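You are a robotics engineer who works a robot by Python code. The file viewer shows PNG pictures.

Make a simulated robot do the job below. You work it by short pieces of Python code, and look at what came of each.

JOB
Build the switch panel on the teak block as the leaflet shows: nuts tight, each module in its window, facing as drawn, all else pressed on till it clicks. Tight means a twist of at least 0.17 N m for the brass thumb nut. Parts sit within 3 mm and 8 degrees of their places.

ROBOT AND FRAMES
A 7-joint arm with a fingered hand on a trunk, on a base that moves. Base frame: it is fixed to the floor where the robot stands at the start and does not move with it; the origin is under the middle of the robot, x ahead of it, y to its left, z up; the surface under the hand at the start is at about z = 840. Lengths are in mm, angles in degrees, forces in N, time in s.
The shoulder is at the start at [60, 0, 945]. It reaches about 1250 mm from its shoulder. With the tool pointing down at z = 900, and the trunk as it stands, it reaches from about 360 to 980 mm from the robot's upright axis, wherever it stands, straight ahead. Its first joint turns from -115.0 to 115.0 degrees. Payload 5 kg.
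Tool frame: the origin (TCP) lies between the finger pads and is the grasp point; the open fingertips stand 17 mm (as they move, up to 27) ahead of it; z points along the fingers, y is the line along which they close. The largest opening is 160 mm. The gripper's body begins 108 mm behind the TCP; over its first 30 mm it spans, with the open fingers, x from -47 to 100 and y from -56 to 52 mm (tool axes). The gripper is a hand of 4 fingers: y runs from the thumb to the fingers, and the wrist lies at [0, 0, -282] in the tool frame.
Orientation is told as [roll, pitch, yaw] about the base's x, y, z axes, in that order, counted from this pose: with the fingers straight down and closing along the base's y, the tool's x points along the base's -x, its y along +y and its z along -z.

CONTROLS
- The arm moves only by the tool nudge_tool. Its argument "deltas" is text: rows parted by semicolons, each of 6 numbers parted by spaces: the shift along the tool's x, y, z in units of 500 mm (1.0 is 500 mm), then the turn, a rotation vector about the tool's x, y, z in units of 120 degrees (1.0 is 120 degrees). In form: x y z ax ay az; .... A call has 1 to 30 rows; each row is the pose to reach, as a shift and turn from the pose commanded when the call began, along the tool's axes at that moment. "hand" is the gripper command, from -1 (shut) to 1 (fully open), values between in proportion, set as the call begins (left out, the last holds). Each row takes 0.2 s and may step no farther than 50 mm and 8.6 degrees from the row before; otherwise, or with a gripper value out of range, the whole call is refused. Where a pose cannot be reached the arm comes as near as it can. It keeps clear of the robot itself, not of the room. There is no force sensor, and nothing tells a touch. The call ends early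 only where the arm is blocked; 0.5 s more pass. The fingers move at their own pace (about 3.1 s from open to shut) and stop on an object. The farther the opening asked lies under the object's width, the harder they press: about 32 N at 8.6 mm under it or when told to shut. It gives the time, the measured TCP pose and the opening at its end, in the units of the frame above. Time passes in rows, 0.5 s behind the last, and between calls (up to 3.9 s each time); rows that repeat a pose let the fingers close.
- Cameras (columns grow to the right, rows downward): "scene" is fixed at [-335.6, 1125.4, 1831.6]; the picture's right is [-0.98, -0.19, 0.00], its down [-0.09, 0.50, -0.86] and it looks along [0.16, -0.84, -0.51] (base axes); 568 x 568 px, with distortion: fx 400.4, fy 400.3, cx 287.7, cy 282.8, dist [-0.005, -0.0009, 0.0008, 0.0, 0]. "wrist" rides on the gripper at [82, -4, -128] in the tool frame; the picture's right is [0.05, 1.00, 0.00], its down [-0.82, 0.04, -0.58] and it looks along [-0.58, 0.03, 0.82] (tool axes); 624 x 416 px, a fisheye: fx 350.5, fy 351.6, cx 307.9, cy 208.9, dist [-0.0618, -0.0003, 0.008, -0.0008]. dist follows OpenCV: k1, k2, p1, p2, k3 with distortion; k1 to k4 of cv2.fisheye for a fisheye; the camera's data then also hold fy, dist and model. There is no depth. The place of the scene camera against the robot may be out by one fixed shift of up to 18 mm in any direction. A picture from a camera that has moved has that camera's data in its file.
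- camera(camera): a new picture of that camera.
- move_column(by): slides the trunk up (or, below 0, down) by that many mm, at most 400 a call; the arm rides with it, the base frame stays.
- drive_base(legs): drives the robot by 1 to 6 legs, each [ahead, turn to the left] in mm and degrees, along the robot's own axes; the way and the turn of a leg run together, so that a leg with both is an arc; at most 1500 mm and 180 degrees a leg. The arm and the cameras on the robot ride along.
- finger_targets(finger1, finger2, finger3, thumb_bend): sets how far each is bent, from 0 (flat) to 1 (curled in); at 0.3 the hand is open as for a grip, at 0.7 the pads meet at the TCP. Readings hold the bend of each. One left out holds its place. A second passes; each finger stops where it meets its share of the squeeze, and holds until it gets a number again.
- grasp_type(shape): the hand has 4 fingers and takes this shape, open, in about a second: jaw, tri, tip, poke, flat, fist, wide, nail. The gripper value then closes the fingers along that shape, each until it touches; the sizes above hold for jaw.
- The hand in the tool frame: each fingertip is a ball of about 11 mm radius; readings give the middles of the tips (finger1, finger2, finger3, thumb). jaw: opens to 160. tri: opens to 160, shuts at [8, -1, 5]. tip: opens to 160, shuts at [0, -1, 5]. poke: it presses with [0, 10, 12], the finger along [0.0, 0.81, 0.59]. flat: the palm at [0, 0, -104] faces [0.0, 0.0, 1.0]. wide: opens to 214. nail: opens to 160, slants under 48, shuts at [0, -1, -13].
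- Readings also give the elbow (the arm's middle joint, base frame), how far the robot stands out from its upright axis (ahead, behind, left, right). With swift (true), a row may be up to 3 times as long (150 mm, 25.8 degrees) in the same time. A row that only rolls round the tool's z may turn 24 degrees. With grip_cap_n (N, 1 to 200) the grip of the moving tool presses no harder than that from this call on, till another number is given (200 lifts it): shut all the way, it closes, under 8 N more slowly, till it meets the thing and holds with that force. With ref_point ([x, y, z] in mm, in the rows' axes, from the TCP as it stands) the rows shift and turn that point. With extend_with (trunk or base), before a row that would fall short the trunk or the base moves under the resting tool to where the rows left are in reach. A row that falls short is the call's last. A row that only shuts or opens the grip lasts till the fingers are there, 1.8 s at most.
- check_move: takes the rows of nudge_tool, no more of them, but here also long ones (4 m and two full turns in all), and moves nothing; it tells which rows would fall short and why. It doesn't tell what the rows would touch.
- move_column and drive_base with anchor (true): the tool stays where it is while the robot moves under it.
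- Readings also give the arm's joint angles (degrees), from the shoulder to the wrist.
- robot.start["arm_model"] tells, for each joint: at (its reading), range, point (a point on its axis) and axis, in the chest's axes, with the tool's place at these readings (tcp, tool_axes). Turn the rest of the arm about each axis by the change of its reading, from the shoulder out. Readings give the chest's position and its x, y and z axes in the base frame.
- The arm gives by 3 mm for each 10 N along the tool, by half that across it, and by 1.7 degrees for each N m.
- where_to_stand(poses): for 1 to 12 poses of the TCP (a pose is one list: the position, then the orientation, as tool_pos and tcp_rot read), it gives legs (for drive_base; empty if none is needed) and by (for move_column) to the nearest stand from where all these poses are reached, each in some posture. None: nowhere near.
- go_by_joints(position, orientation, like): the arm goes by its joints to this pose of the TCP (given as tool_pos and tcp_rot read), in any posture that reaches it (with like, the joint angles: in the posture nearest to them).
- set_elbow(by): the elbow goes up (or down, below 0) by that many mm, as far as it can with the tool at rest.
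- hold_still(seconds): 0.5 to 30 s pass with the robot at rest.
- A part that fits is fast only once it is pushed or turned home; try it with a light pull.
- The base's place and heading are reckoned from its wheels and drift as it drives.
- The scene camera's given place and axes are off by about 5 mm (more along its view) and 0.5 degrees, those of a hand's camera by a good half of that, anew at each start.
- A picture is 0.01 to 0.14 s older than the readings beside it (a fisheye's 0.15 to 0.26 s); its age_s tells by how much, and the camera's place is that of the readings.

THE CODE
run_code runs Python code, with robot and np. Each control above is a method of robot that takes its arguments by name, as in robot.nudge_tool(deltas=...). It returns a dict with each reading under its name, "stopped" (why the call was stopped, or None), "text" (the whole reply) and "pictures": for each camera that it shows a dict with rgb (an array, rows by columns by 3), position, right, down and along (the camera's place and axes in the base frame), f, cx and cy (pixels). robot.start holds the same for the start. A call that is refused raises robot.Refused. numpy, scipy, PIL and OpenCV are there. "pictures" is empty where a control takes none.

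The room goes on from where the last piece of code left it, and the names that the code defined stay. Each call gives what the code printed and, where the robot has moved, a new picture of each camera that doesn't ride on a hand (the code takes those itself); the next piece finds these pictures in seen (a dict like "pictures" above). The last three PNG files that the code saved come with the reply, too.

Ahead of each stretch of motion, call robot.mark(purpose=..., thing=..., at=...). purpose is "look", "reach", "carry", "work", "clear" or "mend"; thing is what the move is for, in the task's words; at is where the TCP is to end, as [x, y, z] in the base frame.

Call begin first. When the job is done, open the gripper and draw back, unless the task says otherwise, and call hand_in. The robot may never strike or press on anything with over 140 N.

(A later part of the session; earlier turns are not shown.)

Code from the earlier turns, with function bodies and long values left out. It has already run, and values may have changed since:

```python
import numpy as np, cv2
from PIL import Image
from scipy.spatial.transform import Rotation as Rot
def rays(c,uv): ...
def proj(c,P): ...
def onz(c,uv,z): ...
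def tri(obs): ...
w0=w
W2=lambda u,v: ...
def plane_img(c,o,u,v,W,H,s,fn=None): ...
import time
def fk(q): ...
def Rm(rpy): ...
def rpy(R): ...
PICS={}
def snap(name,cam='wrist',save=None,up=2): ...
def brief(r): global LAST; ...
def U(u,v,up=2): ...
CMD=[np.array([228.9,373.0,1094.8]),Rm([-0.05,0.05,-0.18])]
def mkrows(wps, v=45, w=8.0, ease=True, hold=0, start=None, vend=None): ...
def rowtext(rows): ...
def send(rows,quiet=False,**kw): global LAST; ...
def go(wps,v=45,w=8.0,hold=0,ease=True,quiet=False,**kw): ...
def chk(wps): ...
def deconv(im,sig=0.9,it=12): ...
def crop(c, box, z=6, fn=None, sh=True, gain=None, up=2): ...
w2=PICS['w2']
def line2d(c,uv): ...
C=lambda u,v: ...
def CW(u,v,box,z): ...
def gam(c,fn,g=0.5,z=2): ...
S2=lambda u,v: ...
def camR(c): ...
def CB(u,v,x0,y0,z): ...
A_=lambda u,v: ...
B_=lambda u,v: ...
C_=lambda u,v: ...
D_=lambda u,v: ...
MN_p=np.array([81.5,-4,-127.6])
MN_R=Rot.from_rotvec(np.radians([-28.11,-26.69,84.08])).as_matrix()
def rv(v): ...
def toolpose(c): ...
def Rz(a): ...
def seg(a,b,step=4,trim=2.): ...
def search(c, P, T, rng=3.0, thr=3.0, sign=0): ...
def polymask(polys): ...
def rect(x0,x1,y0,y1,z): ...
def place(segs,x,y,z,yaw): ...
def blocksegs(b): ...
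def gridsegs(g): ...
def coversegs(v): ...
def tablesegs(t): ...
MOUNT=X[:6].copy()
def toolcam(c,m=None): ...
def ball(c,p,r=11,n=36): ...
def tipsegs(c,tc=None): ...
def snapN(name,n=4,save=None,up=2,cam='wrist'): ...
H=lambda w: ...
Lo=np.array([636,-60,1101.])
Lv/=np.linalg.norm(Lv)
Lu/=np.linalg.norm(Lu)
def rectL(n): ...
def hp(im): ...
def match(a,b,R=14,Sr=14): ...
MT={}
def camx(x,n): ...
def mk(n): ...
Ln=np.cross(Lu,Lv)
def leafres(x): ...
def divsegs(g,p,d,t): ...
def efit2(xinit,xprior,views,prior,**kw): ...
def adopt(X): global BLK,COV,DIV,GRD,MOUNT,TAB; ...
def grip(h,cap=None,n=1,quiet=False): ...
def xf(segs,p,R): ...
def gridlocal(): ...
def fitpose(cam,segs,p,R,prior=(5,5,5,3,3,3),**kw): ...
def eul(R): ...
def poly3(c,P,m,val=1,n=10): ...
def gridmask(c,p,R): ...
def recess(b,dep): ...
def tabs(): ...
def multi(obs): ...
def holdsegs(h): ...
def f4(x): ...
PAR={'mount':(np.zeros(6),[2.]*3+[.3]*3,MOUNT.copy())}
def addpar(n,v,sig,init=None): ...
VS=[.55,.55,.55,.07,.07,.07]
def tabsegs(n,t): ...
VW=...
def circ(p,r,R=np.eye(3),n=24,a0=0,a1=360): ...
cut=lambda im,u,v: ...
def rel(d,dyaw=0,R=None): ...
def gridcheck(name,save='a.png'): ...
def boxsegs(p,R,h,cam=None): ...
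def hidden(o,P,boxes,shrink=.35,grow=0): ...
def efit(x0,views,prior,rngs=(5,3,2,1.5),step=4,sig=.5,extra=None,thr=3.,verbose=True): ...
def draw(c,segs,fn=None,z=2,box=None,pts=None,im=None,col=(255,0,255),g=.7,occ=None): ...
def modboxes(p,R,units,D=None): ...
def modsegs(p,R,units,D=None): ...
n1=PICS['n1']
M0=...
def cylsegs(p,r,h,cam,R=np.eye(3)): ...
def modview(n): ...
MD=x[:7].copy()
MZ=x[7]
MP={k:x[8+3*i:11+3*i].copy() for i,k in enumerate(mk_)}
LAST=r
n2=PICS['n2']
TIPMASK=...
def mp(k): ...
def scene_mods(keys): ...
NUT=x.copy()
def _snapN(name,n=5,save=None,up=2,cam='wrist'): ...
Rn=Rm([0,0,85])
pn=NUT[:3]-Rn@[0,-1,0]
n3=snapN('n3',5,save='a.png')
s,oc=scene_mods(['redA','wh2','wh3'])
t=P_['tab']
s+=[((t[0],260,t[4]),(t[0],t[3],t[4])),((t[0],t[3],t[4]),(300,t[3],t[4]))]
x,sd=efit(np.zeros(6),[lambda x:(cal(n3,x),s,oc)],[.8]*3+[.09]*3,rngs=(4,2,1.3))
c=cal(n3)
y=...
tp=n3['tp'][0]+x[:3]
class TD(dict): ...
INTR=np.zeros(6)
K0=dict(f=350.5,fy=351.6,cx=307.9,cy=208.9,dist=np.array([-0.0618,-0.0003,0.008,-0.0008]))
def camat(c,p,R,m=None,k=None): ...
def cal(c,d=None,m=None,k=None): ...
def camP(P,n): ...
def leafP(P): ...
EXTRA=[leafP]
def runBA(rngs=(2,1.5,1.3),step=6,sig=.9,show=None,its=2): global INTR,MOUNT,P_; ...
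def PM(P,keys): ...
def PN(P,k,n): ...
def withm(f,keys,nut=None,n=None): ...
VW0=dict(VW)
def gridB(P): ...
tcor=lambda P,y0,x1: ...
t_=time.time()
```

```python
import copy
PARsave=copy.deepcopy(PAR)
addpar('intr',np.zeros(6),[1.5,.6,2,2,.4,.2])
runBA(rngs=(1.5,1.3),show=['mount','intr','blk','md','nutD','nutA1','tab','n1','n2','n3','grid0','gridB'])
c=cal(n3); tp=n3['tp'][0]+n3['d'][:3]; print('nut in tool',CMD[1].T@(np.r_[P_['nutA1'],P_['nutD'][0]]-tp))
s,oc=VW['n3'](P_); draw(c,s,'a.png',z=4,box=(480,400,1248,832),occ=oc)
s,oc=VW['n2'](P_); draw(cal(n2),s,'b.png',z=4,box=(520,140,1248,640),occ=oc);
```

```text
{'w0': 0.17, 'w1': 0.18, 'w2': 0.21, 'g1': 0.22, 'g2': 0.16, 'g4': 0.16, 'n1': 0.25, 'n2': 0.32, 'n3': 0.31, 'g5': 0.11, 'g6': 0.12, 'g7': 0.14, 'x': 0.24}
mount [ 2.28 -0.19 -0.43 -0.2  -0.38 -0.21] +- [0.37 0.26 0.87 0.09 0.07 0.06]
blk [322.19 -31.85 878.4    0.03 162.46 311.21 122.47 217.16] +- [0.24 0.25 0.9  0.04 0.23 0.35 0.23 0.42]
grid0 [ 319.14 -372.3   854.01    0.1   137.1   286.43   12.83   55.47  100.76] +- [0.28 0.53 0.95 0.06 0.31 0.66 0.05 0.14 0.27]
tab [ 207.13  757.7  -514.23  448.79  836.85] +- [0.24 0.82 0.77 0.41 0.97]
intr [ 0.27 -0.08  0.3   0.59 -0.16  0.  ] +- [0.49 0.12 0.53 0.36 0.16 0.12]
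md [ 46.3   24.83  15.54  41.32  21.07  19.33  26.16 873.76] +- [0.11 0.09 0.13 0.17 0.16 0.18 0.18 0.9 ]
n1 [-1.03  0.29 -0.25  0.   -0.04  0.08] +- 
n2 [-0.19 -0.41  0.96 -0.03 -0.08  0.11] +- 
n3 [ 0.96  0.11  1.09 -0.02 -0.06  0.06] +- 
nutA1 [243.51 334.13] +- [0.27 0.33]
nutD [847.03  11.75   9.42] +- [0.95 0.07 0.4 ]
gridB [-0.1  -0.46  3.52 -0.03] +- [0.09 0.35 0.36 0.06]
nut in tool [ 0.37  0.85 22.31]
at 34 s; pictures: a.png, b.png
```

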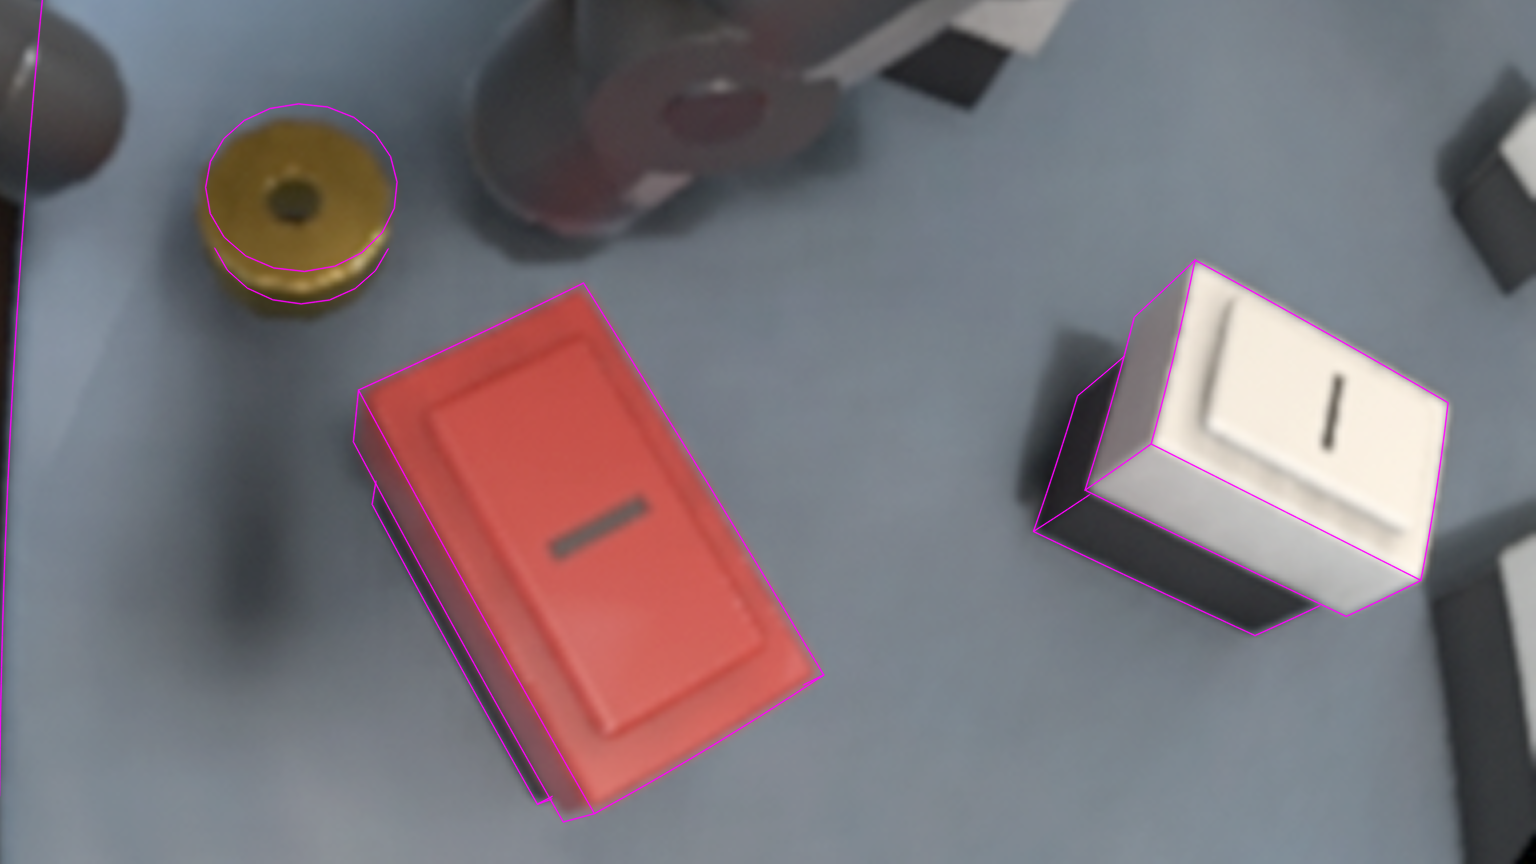

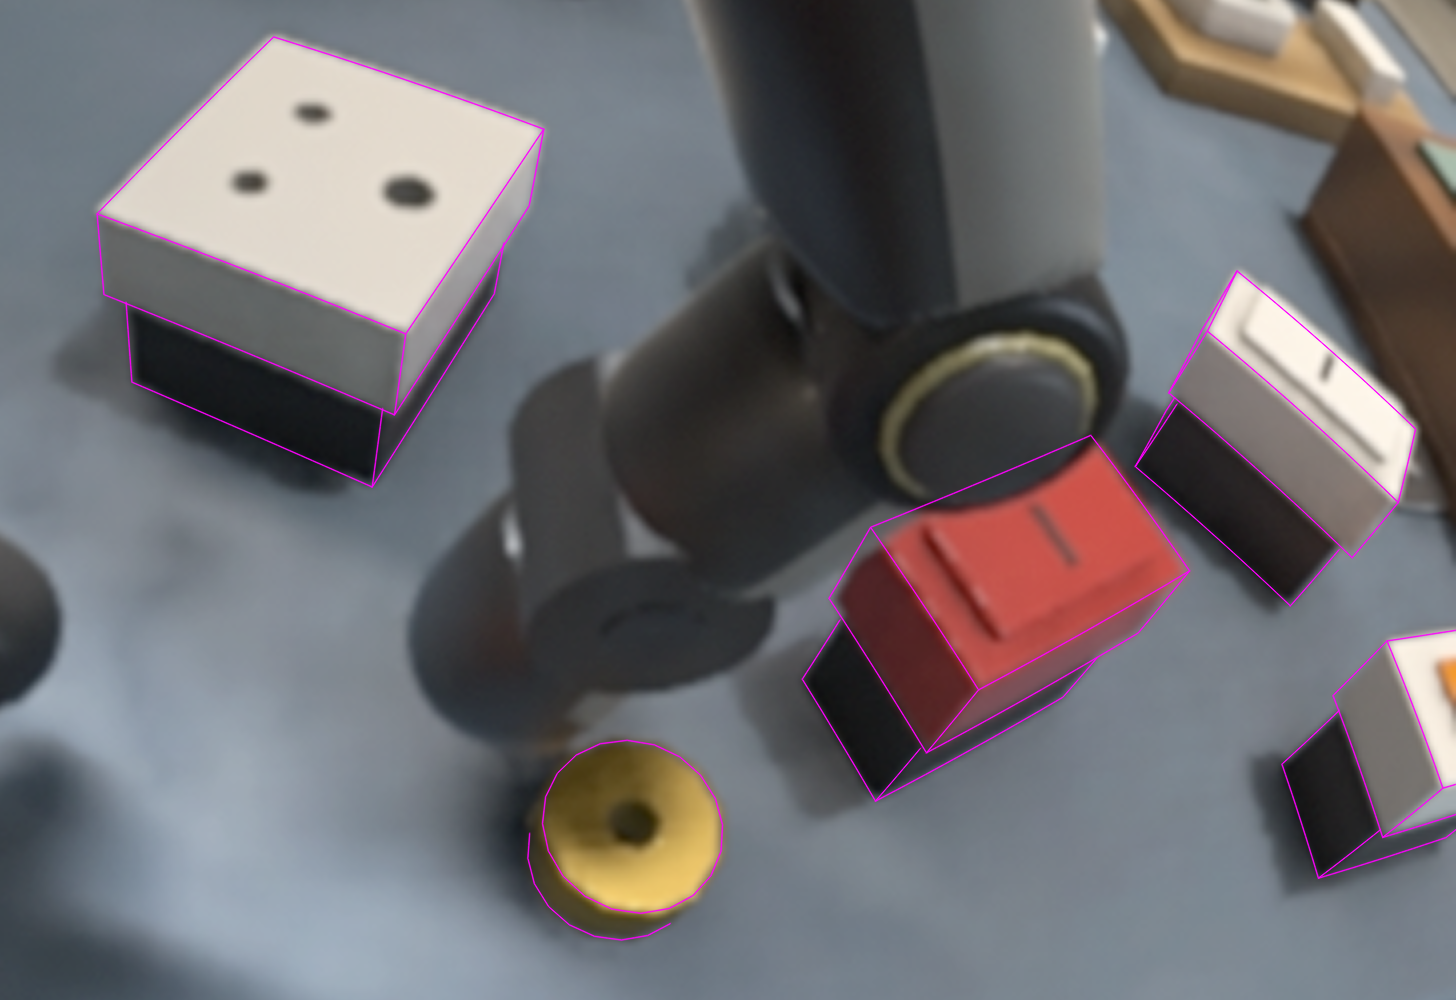

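```python
PAR=copy.deepcopy(PARsave); VW['n3']=withm(lambda P:tcor(P,260,300),['redA','wh2','wh3'])
runBA(rngs=(1.5,),show=['mount','md','blk'])
BLK=P_['blk'].copy(); GRD=P_['grid0'].copy(); DIV=P_['div'].copy(); MD=P_['md'][:7].copy(); MZ=P_['md'][7]; MP={k:P_['m_'+k].copy() for k in MP}
c=cal(n3); tp=n3['tp'][0]+n3['d'][:3]
q=onz(c,CB(293,201,480,400,4),846.8)[0]; e=CMD[1].T@(q-tp); print(q,e,tp)
d=CMD[1]@np.array([e[0],e[1]-.5,0])
go([rel(d+[0,0,-5]),rel(d+[0,0,856.2-tp[2]])],v=6,ease=False)
grip(-1,12)
n4=snapN('n4',5,save='a.png')
```

```text
{'w0': 0.19, 'w1': 0.19, 'w2': 0.21, 'g1': 0.22, 'g2': 0.16, 'g4': 0.16, 'n1': 0.28, 'n2': 0.33, 'n3': 0.3, 'g5': 0.11, 'g6': 0.11, 'g7': 0.14, 'x': 0.24}
mount [ 2.31 -0.23 -0.1  -0.15 -0.27 -0.18] +- [0.24 0.26 0.85 0.03 0.03 0.03]
blk [322.13 -31.75 878.03   0.03 162.4  311.11 122.35 217.15] +- [0.24 0.25 0.89 0.04 0.23 0.35 0.23 0.41]
md [ 46.24  24.79  15.56  41.28  21.04  19.34  26.16 873.47] +- [0.11 0.09 0.13 0.18 0.16 0.18 0.18 0.89]
[242.42 331.59 846.8 ] [ 2.94  1.64 22.47] [244.31 334.37 869.27]
t 35.2 pos [241.3, 331.9, 858.4] rot [0.0, -0.1, 84.9] err [0.2 0.5 3.5] [ 0.1 -0.  -0.1] w 39.2 stop None
t 35.9 pos [240.9, 332.7, 857.8] rot [-0.4, -0.1, 85.0] err [-0.2  1.3  2.9] [ 0.1 -0.4 -0. ] w 33.5 stop None
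tips [[29.6, 124.2, -15.4], [-0.5, 25.2, 5.7], [-30.4, 123.1, -13.3], [-0.5, -30.1, 3.5]] [0.02, 0.63, 0.02, 0.61]
at 36 s; pictures: scene, a.png
```

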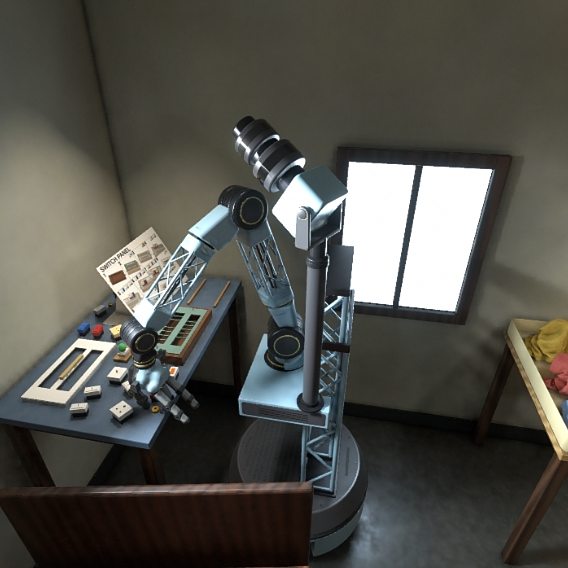

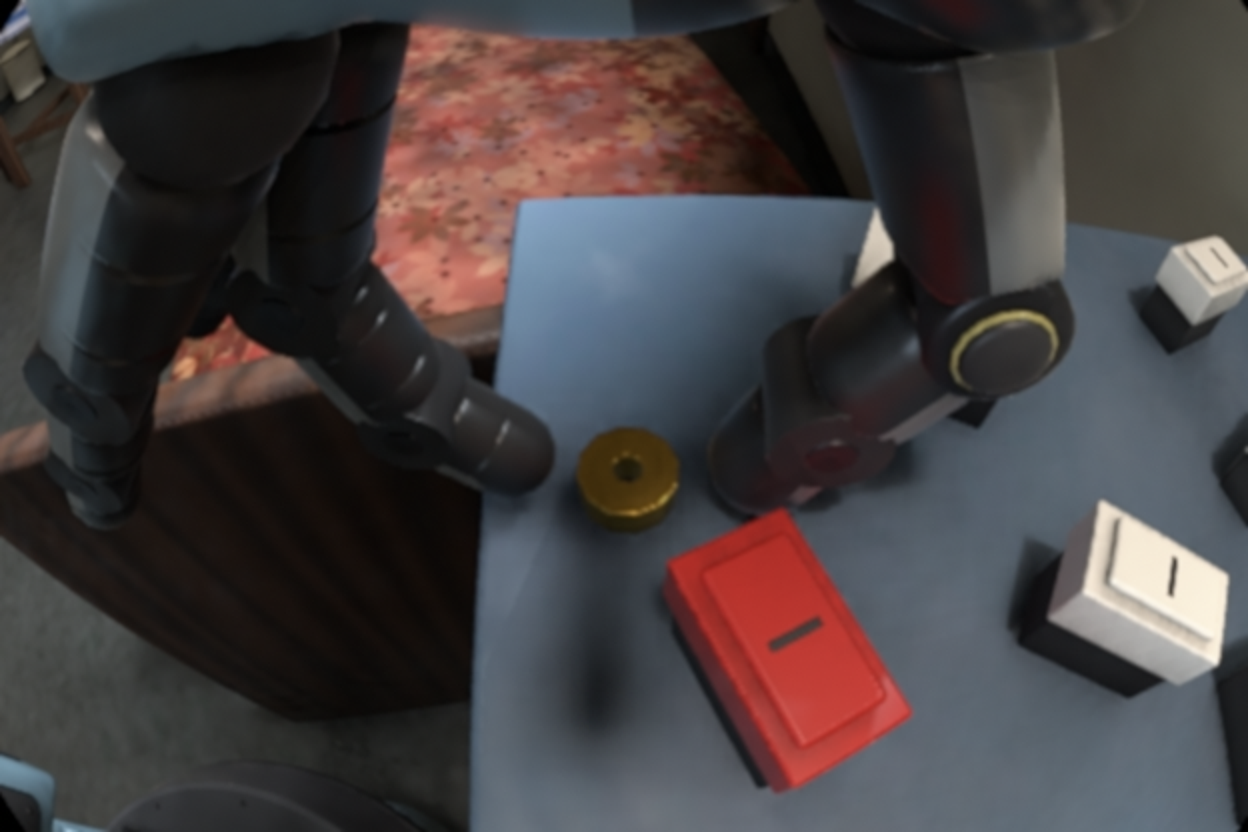

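```python
a=rel([0,0,3.2])
send([a,a,a],hand=-1,grip_cap_n=15); print(LAST['fingertips'])
n5=snapN('n5',5,save='a.png')
```

```text
t 37.0 pos [239.6, 331.2, 857.6] rot [0.0, -0.1, 84.9] err [-1.5 -0.2 -0.5] [ 0.1 -0.  -0.1] w 16.5 stop None
[[30.0, 119.5, -11.4], [0.3, 14.7, 6.2], [-29.3, 116.2, -7.7], [0.3, -22.6, 4.4]]
frames off [2.6 1.5 0.9 0.2 4.2]
at 37 s; pictures: scene, a.png
```

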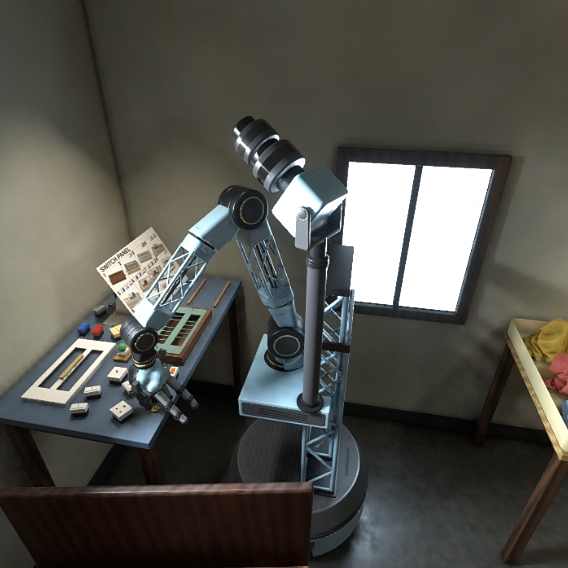

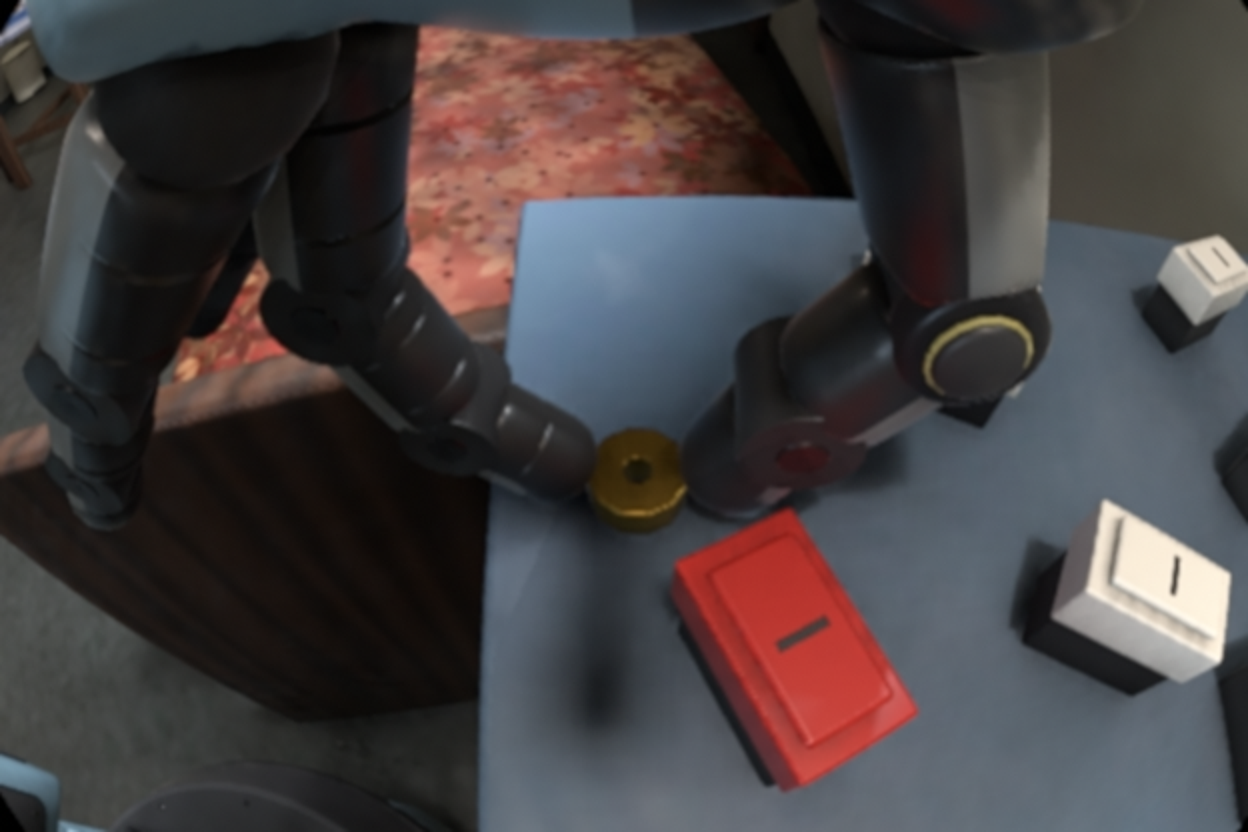

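```python
robot.mark(purpose='carry',thing='brass thumb nut to the left stud',at=[347,95,908])
send([rel([0,0,z]) for z in (3,8,16,24,32)]); print(LAST['fingertips'])
n6=snapN('n6',5,save='a.png')
```

```text
t 38.5 pos [242.0, 331.2, 889.6] rot [0.0, -0.2, 84.9] err [ 0.9 -0.2 -0.5] [ 0.2 -0.  -0.1] w 0.2 stop None
[[30.2, 123.9, -14.2], [0.1, 7.2, 6.6], [-29.2, 124.1, -14.7], [0.4, -15.0, 3.4]]
frames off [0.5 1.5 0.9 0.4 3.9]
at 38 s; pictures: scene, a.png
```

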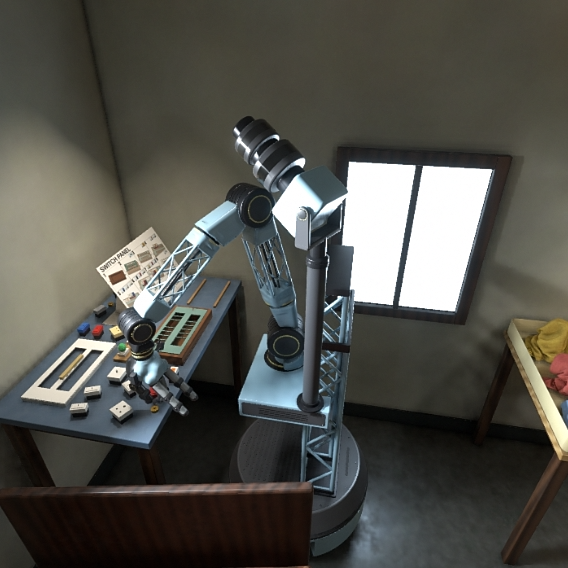

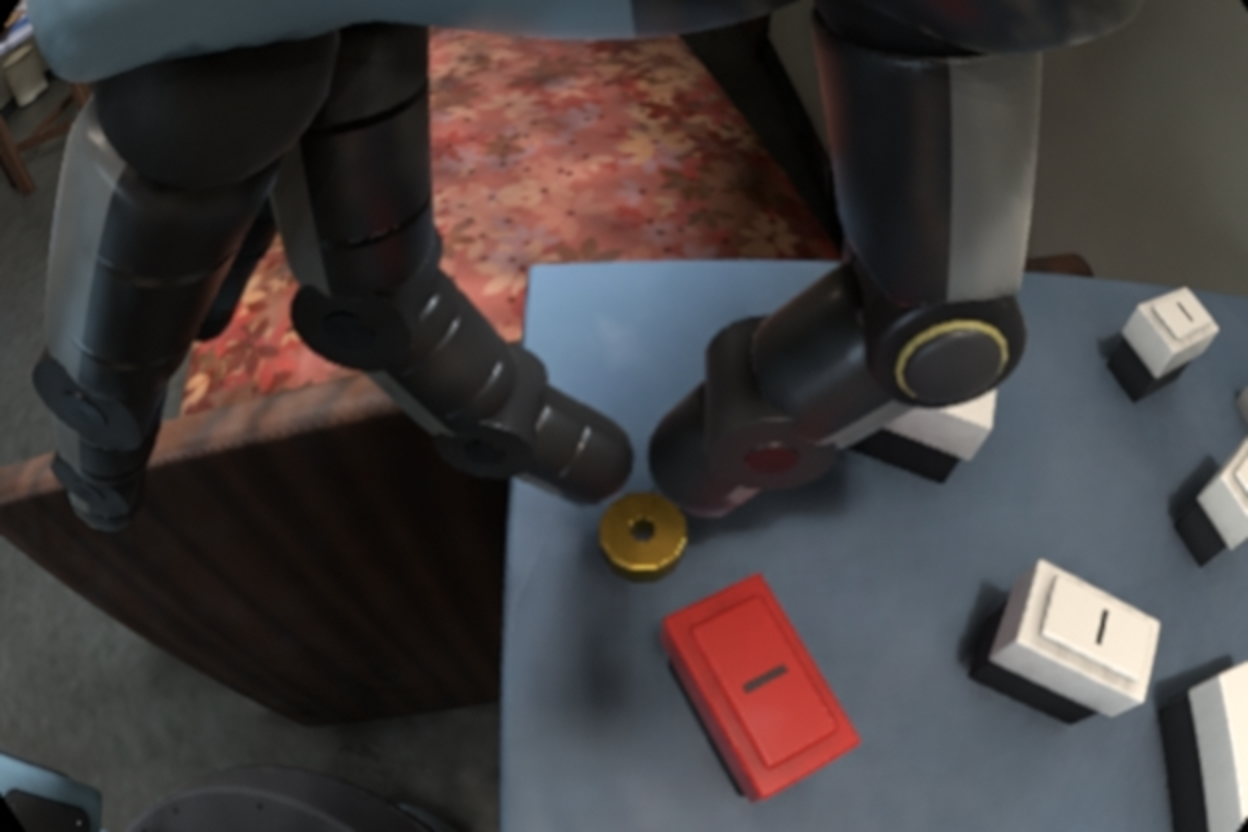

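```python
def locate(c,f,prior=[.8]*3+[.09]*3,rngs=(4,2,1.3),mask=None,**kw):
    if mask is not None: c['mask']=mask
    o=f(P_); s,oc=o if isinstance(o,tuple) else (o,None)
    x,sd=efit(np.zeros(6),[lambda x:(cal(c,x),s,oc)],prior,rngs=rngs,sig=.9,thr=2.5,**kw); c['d']=x
    c['true']=(c['tp'][0]+x[:3],rv(x[3:])@c['tp'][1])
    print('vis-cmd',c['true'][0]-c['cmd'][0],np.degrees(Rot.from_matrix(c['true'][1]@c['cmd'][1].T).as_rotvec()),'sd',sd[:3])
    return cal(c)
c=locate(n6,VW['n3'],mask=cv2.dilate(TIPMASK.astype(np.uint8),np.ones((5,85),np.uint8))>0)
q=onz(c,U(642,529),846.8)[0]; print(q)
print('lamp',tri([(cal(w2),U(589,394)),(cal(w0),U(1055,543)),(cal(n2),U(1147,106))]))
robot.mark(purpose='mend',thing='brass thumb nut (slipped; grip it with the nails)',at=[q[0],q[1],841])
Rn=Rm([0,0,93]); pn=np.r_[q[:2],0]-Rn@[0,-2,0]
go([(pn+[0,0,906],Rn)],v=10,ease=False)
r=robot.grasp_type(shape='nail'); LAST=r
rows=mkrows([(pn+[0,0,896],Rn)],v=1.25,ease=False); rows+=mkrows([(pn+[0,0,858],Rn)],v=7,ease=False,start=rows[-1])
send(rows,hand=H(35)); print(LAST['fingertips'])
n7=snapN('n7',5,save='a.png')
```

```text
n,med|r| [(250, 0.31)]
vis-cmd [ 2.04  0.77 -0.48] [ 0.07 -0.09 -0.02] sd [0.08 0.11 0.16]
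[245.5  331.42 846.8 ]
lamp (array([472.29, 118.7 , 884.94]), [array([ 0.2, -0.1]), array([0.1, 0.4]), array([-0.4, -0.3])])
t 39.5 pos [241.9, 332.7, 905.5] rot [-0.1, 0.1, 92.8] err [-1.6  1.4 -0.5] [-0.1 -0.1 -0.2] w 0.2 stop None
t 43.7 pos [245.1, 330.8, 856.9] rot [-0.1, 0.1, 92.8] err [ 1.6 -0.5 -1.1] [-0.1 -0.1 -0.2] w 35.7 stop None
[[29.4, 123.1, -12.9], [-0.2, 28.3, -12.2], [-30.1, 125.3, -15.6], [0.2, -31.0, -14.6]]
at 44 s; pictures: scene, a.png
```

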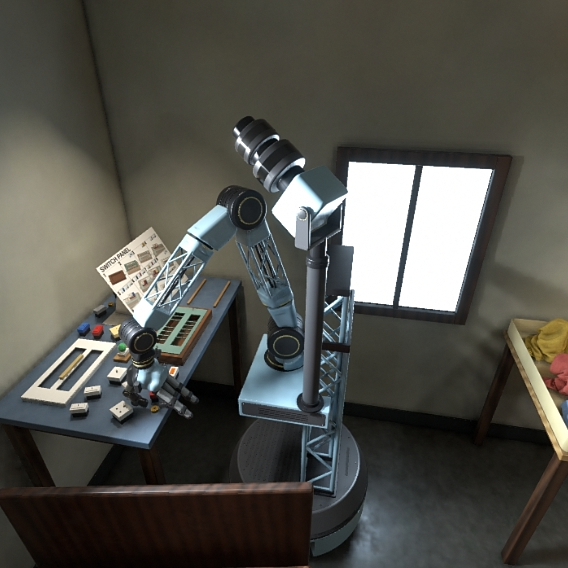

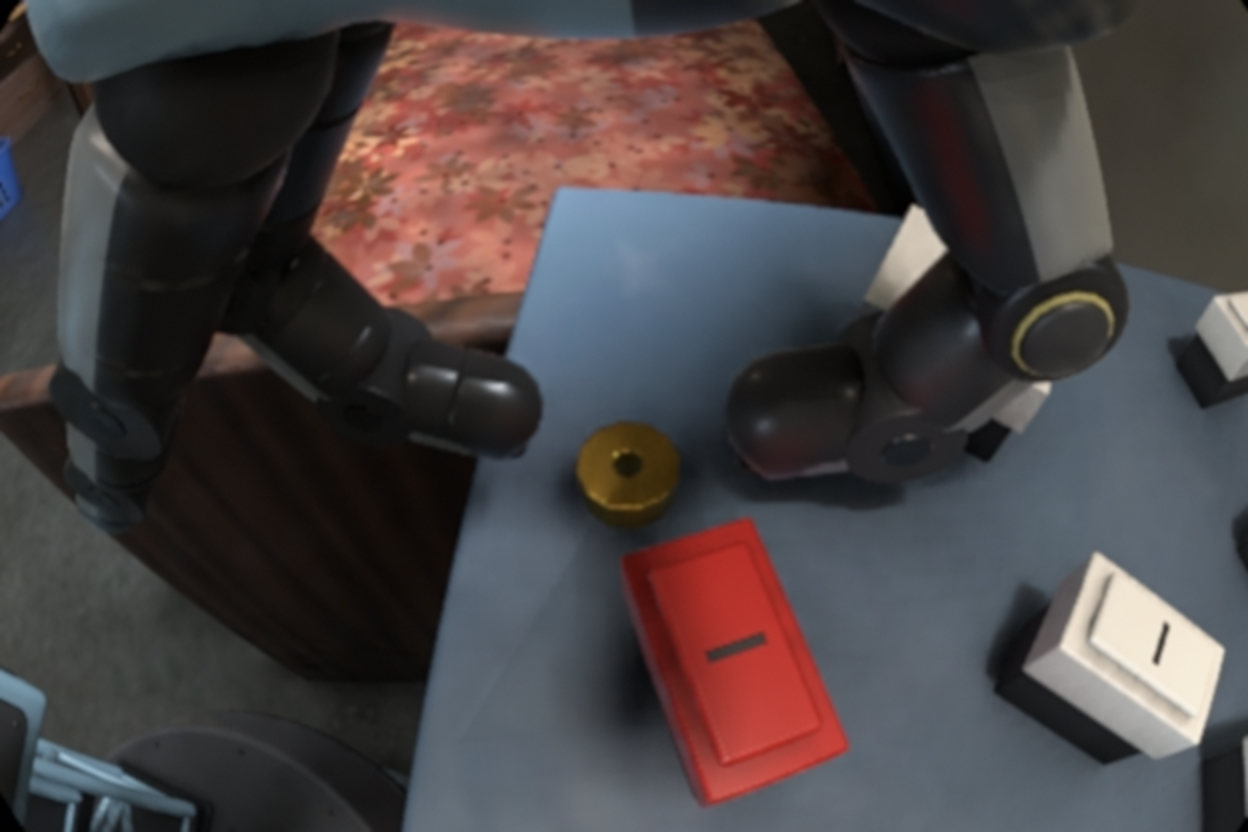

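```python
BIGMASK=cv2.dilate((TIPMASK|n1['mask']).astype(np.uint8),np.ones((5,9),np.uint8))>0
for n in ('n4','n5'):
    locate(PICS[n],VW['n3'],mask=cv2.dilate(TIPMASK.astype(np.uint8),np.ones((5,45),np.uint8))>0); print(n,PICS[n]['true'][0])
c=locate(n7,VW['n3'],mask=BIGMASK); tp=n7['true'][0]
q=onz(c,U(627,463),846.8)[0]; e=CMD[1].T@(q-tp); print(tp,q,e)
tc=toolcam(n7); im=draw(tc,ball(tc,n7['fingertips'][1],11)+ball(tc,n7['fingertips'][3],13),'a.png',z=5,box=(400,320,900,540),g=.5)
```

```text
n,med|r| [(232, 0.29)]
vis-cmd [2.38 0.92 3.24] [-0.06 -0.28 -0.01] sd [0.08 0.09 0.16]
n4 [243.53 332.28 858.17]
n,med|r| [(227, 0.28)]
vis-cmd [0.78 0.68 0.86] [-0.1  -0.05 -0.02] sd [0.08 0.09 0.16]
n5 [241.93 332.03 858.99]
n,med|r| [(181, 0.25)]
vis-cmd [ 2.85  0.14 -1.02] [-0.18 -0.05 -0.18] sd [0.09 0.08 0.15]
[246.36 331.45 856.98] [244.8  331.53 846.8 ] [-0.16  1.55 10.18]
at 44 s; pictures: a.png
```

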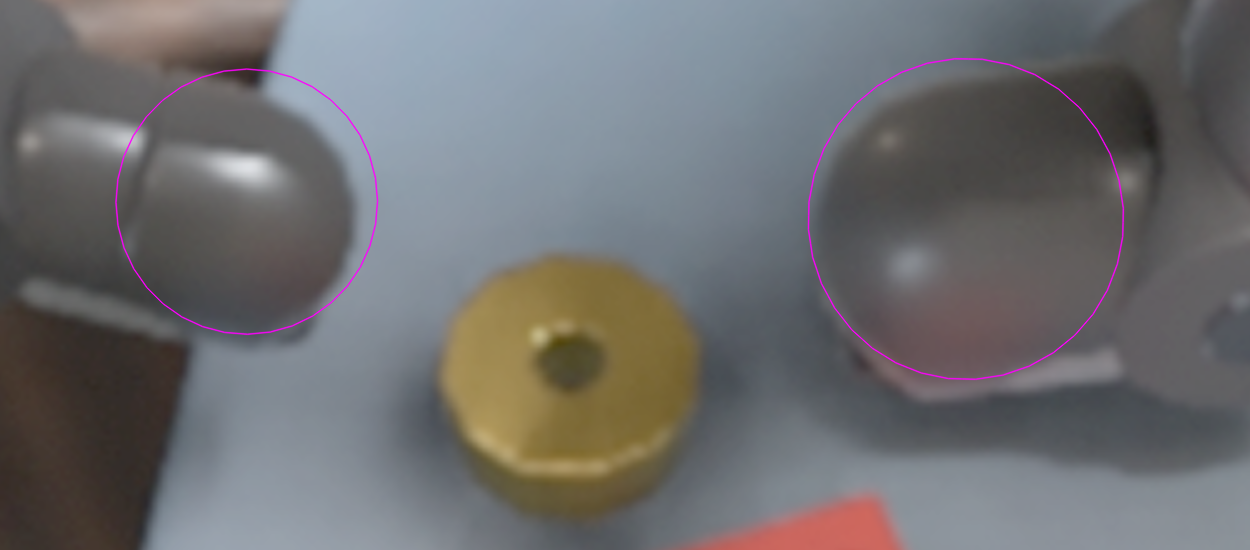

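```python
d=CMD[1]@np.array([0,1.2,0])
send([rel(d+[0,0,-7]),rel(d+[0,0,-13]),rel(d+[0,0,-17]),rel(d+[0,0,-18.5])])
grip(-1,5,n=4)
n8=snapN('n8',5,save='a.png'); c=locate(n8,VW['n3'],mask=cv2.dilate(BIGMASK.astype(np.uint8),np.ones((5,45),np.uint8))>0); print(n8['true'][0])
crop(n8,(440,320,880,540),6,'b.png',gain=2.2);
```

```text
t 44.9 pos [241.6, 331.6, 838.3] rot [-0.1, 0.1, 92.8] err [-0.7  0.4 -1.2] [-0.1 -0.1 -0.2] w 35.3 stop None
t 46.2 pos [241.5, 331.6, 837.9] rot [-0.1, 0.1, 92.8] err [-0.8  0.4 -1.6] [-0.1 -0.1 -0.2] w 18.9 stop None
tips [[30.0, 116.8, -7.4], [0.1, 16.6, -14.1], [-29.7, 121.8, -12.6], [-0.1, -24.7, -13.4]] [0.07, 0.72, 0.05, 0.54]
frames off [0.2 2.1 5.6 3.4 1.2]
n,med|r| [(147, 0.28)]
vis-cmd [ 2.03  0.7  -0.45] [-0.15 -0.12 -0.12] sd [0.09 0.08 0.15]
[244.34 331.95 839.05]
at 46 s; pictures: scene, a.png, b.png
```

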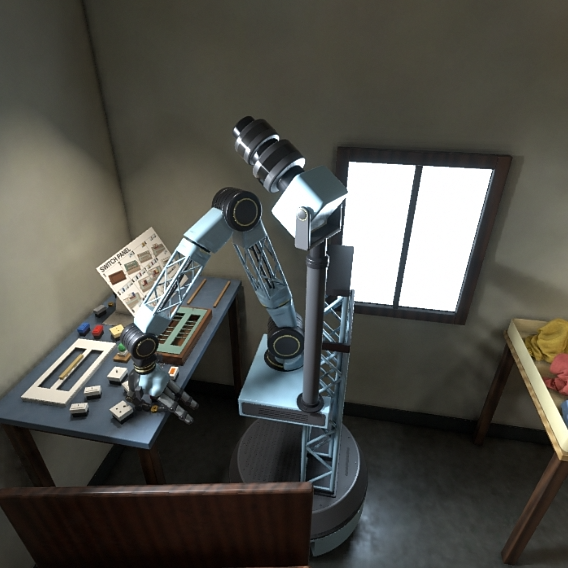

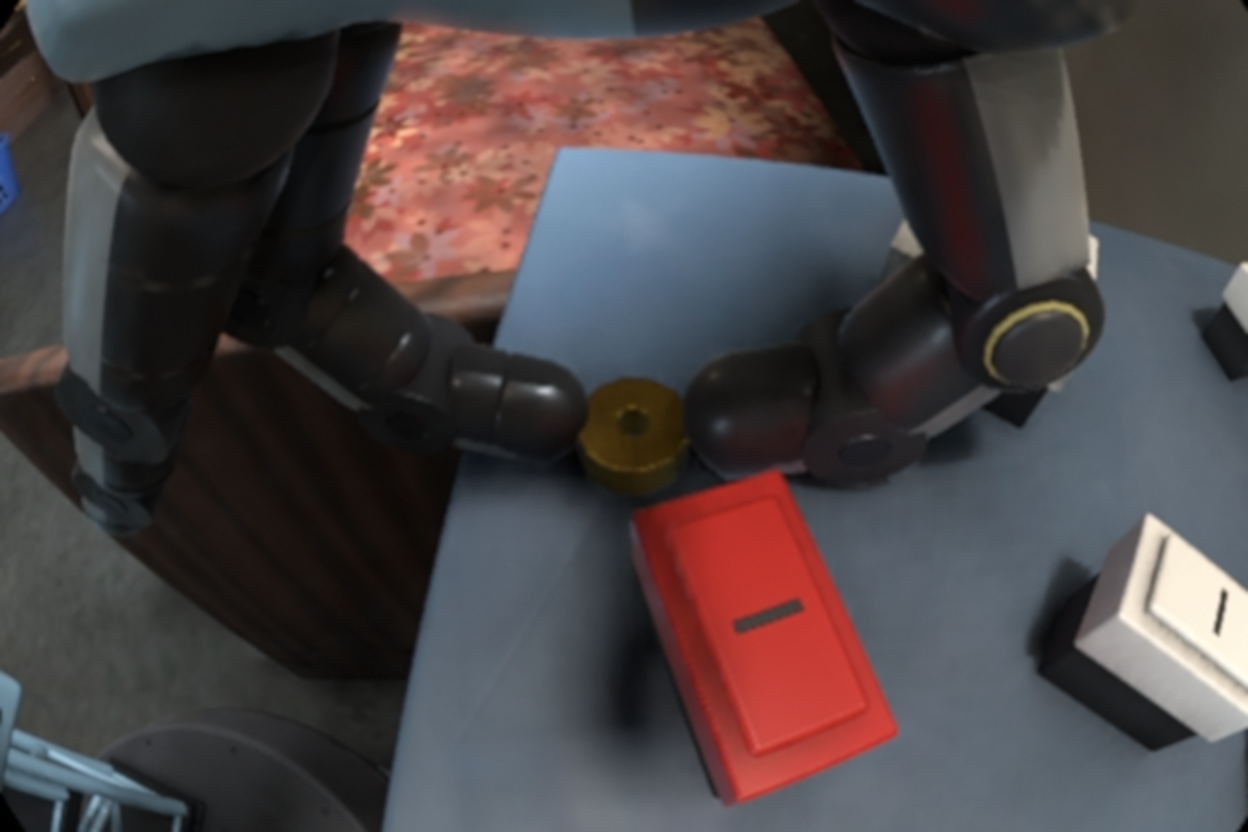

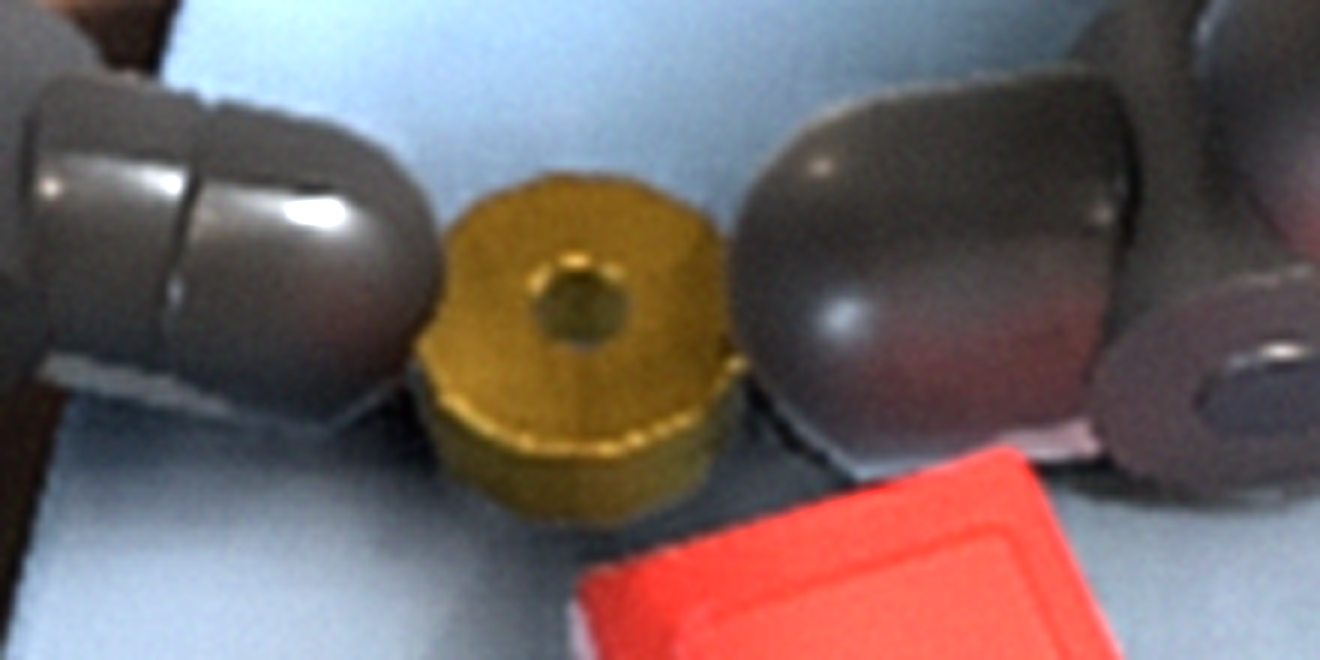

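```python
send([rel([0,0,0]),rel([0,0,-1.5]),rel([0,0,-2.8])],hand=H(32)); print(LAST['fingertips'])
grip(-1,6,n=4)
n9=snapN('n9',5); c=locate(n9,VW['n3'],mask=n8['mask']); print(n9['true'][0])
Image.fromarray(np.vstack([crop(n8,(440,320,880,540),5,gain=2.2),crop(n9,(440,320,880,540),5,gain=2.2)])).save('b.png')
```

```text
t 48.3 pos [243.0, 332.1, 837.4] rot [-0.1, 0.1, 92.8] err [0.7 0.9 0.7] [-0.1 -0.1 -0.2] w 32.5 stop None
[[30.5, 125.6, -14.8], [-0.4, 26.4, -11.1], [-30.7, 124.1, -15.2], [0.8, -28.9, -13.9]]
t 49.6 pos [243.1, 332.1, 837.9] rot [-0.2, 0.0, 92.8] err [0.8 0.9 1.2] [ 0.  -0.2 -0.2] w 20.0 stop None
tips [[30.3, 118.6, -10.1], [0.3, 18.0, -12.8], [-29.8, 119.3, -10.2], [-0.3, -23.0, -15.3]] [0.07, 0.72, 0.07, 0.55]
n,med|r| [(146, 0.33)]
vis-cmd [1.99 1.04 0.82] [-0.12 -0.15 -0.13] sd [0.09 0.08 0.15]
[244.29 332.29 837.52]
at 50 s; pictures: scene, b.png
```

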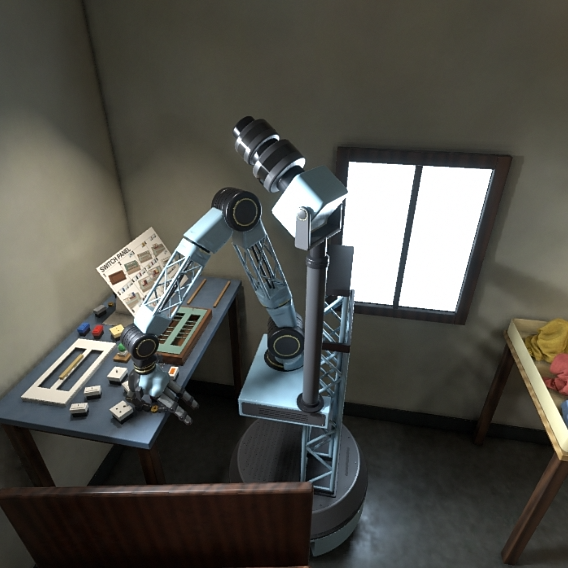

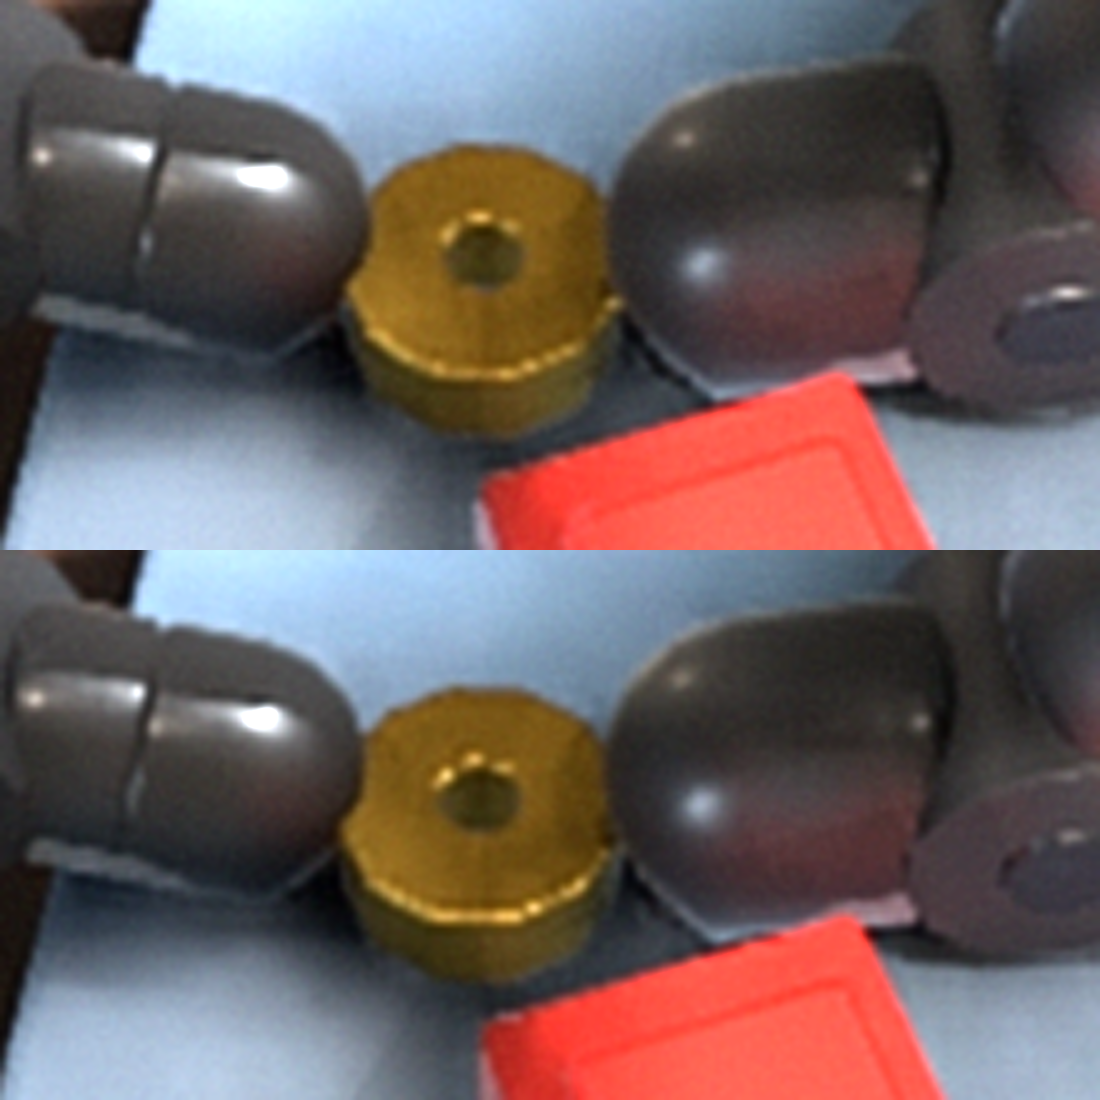

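```python
robot.mark(purpose='carry',thing='brass thumb nut to the left stud',at=[347,95,892])
send([rel([0,0,z]) for z in (4,10,18,26,34)]); print(LAST['fingertips'])
n10=snapN('n10',5,save='a.png')
crop(n10,(440,320,880,540),5,'b.png',gain=2.2);
```

```text
t 51.3 pos [241.5, 333.0, 871.0] rot [-0.1, 0.1, 92.8] err [-0.8  1.8  0.3] [-0.1 -0.1 -0.2] w 16.2 stop None
[[29.9, 98.2, 4.5], [-0.5, 16.7, -12.4], [-29.6, 94.7, 4.6], [0.3, -22.9, -13.8]]
frames off [0.9 2.1 0.8 0.4 0.5]
at 51 s; pictures: scene, a.png, b.png
```

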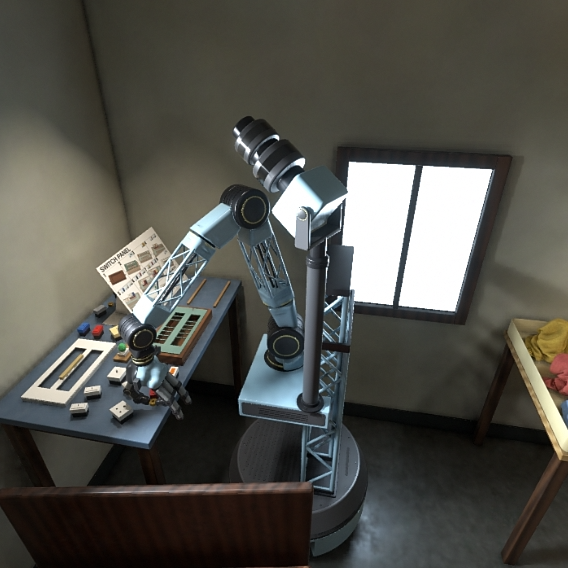

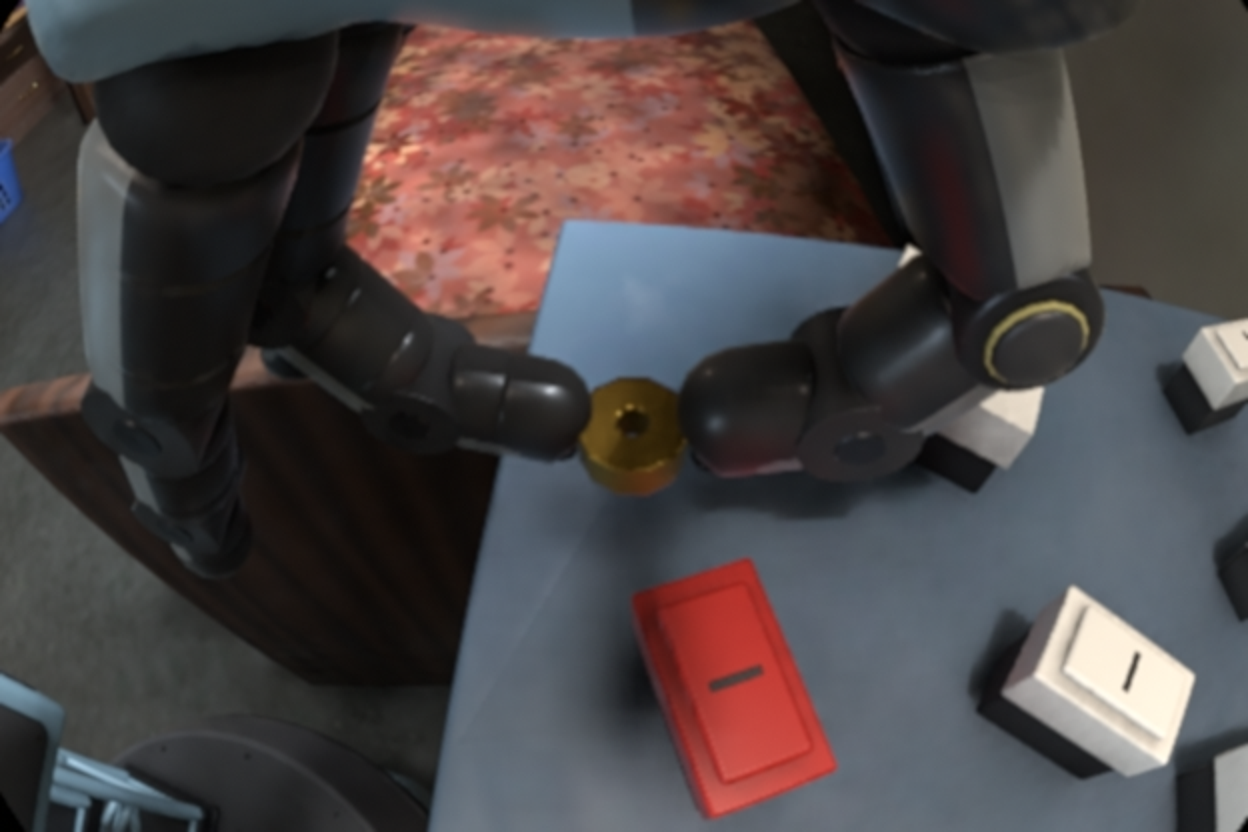

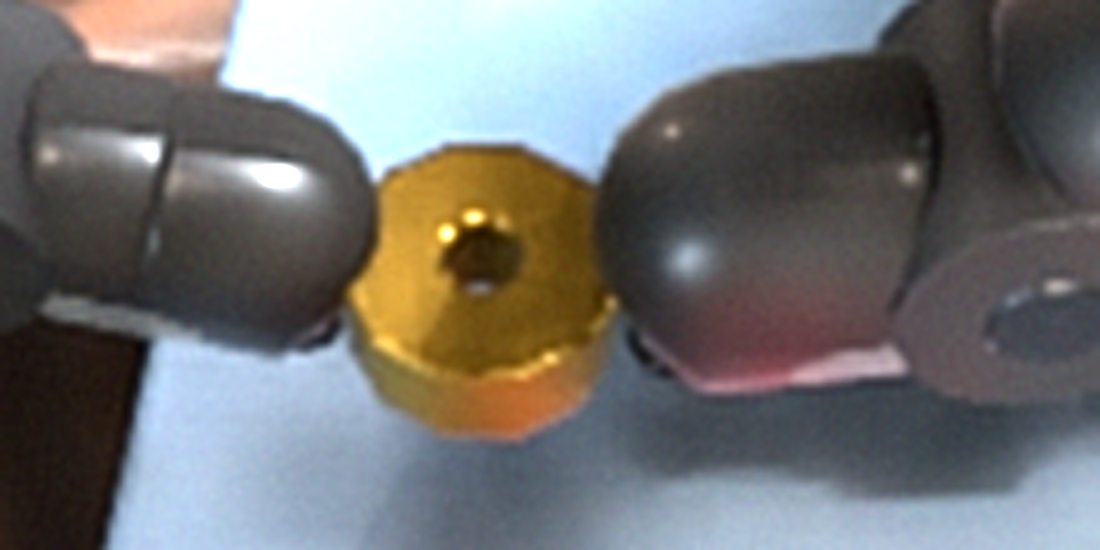

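```python
go([rel([0,0,28]),([275,285,922],[0,0,88])],v=16)
print(LAST['fingertips'],LAST['bend'])
n11=snapN('n11',5,save='a.png')
```

```text
t 53.0 pos [273.4, 284.0, 920.5] rot [-0.1, -0.1, 88.3] err [-1.6 -1.  -1.5] [ 0.1 -0.1  0.3] w 16.2 stop None
[[29.9, 98.2, 4.5], [-0.5, 16.7, -12.4], [-29.6, 94.7, 4.6], [0.3, -22.9, -13.8]] [0.24, 0.72, 0.27, 0.55]
frames off [1.6 3.8 0.6 5.2 0.4]
at 53 s; pictures: scene, a.png
```

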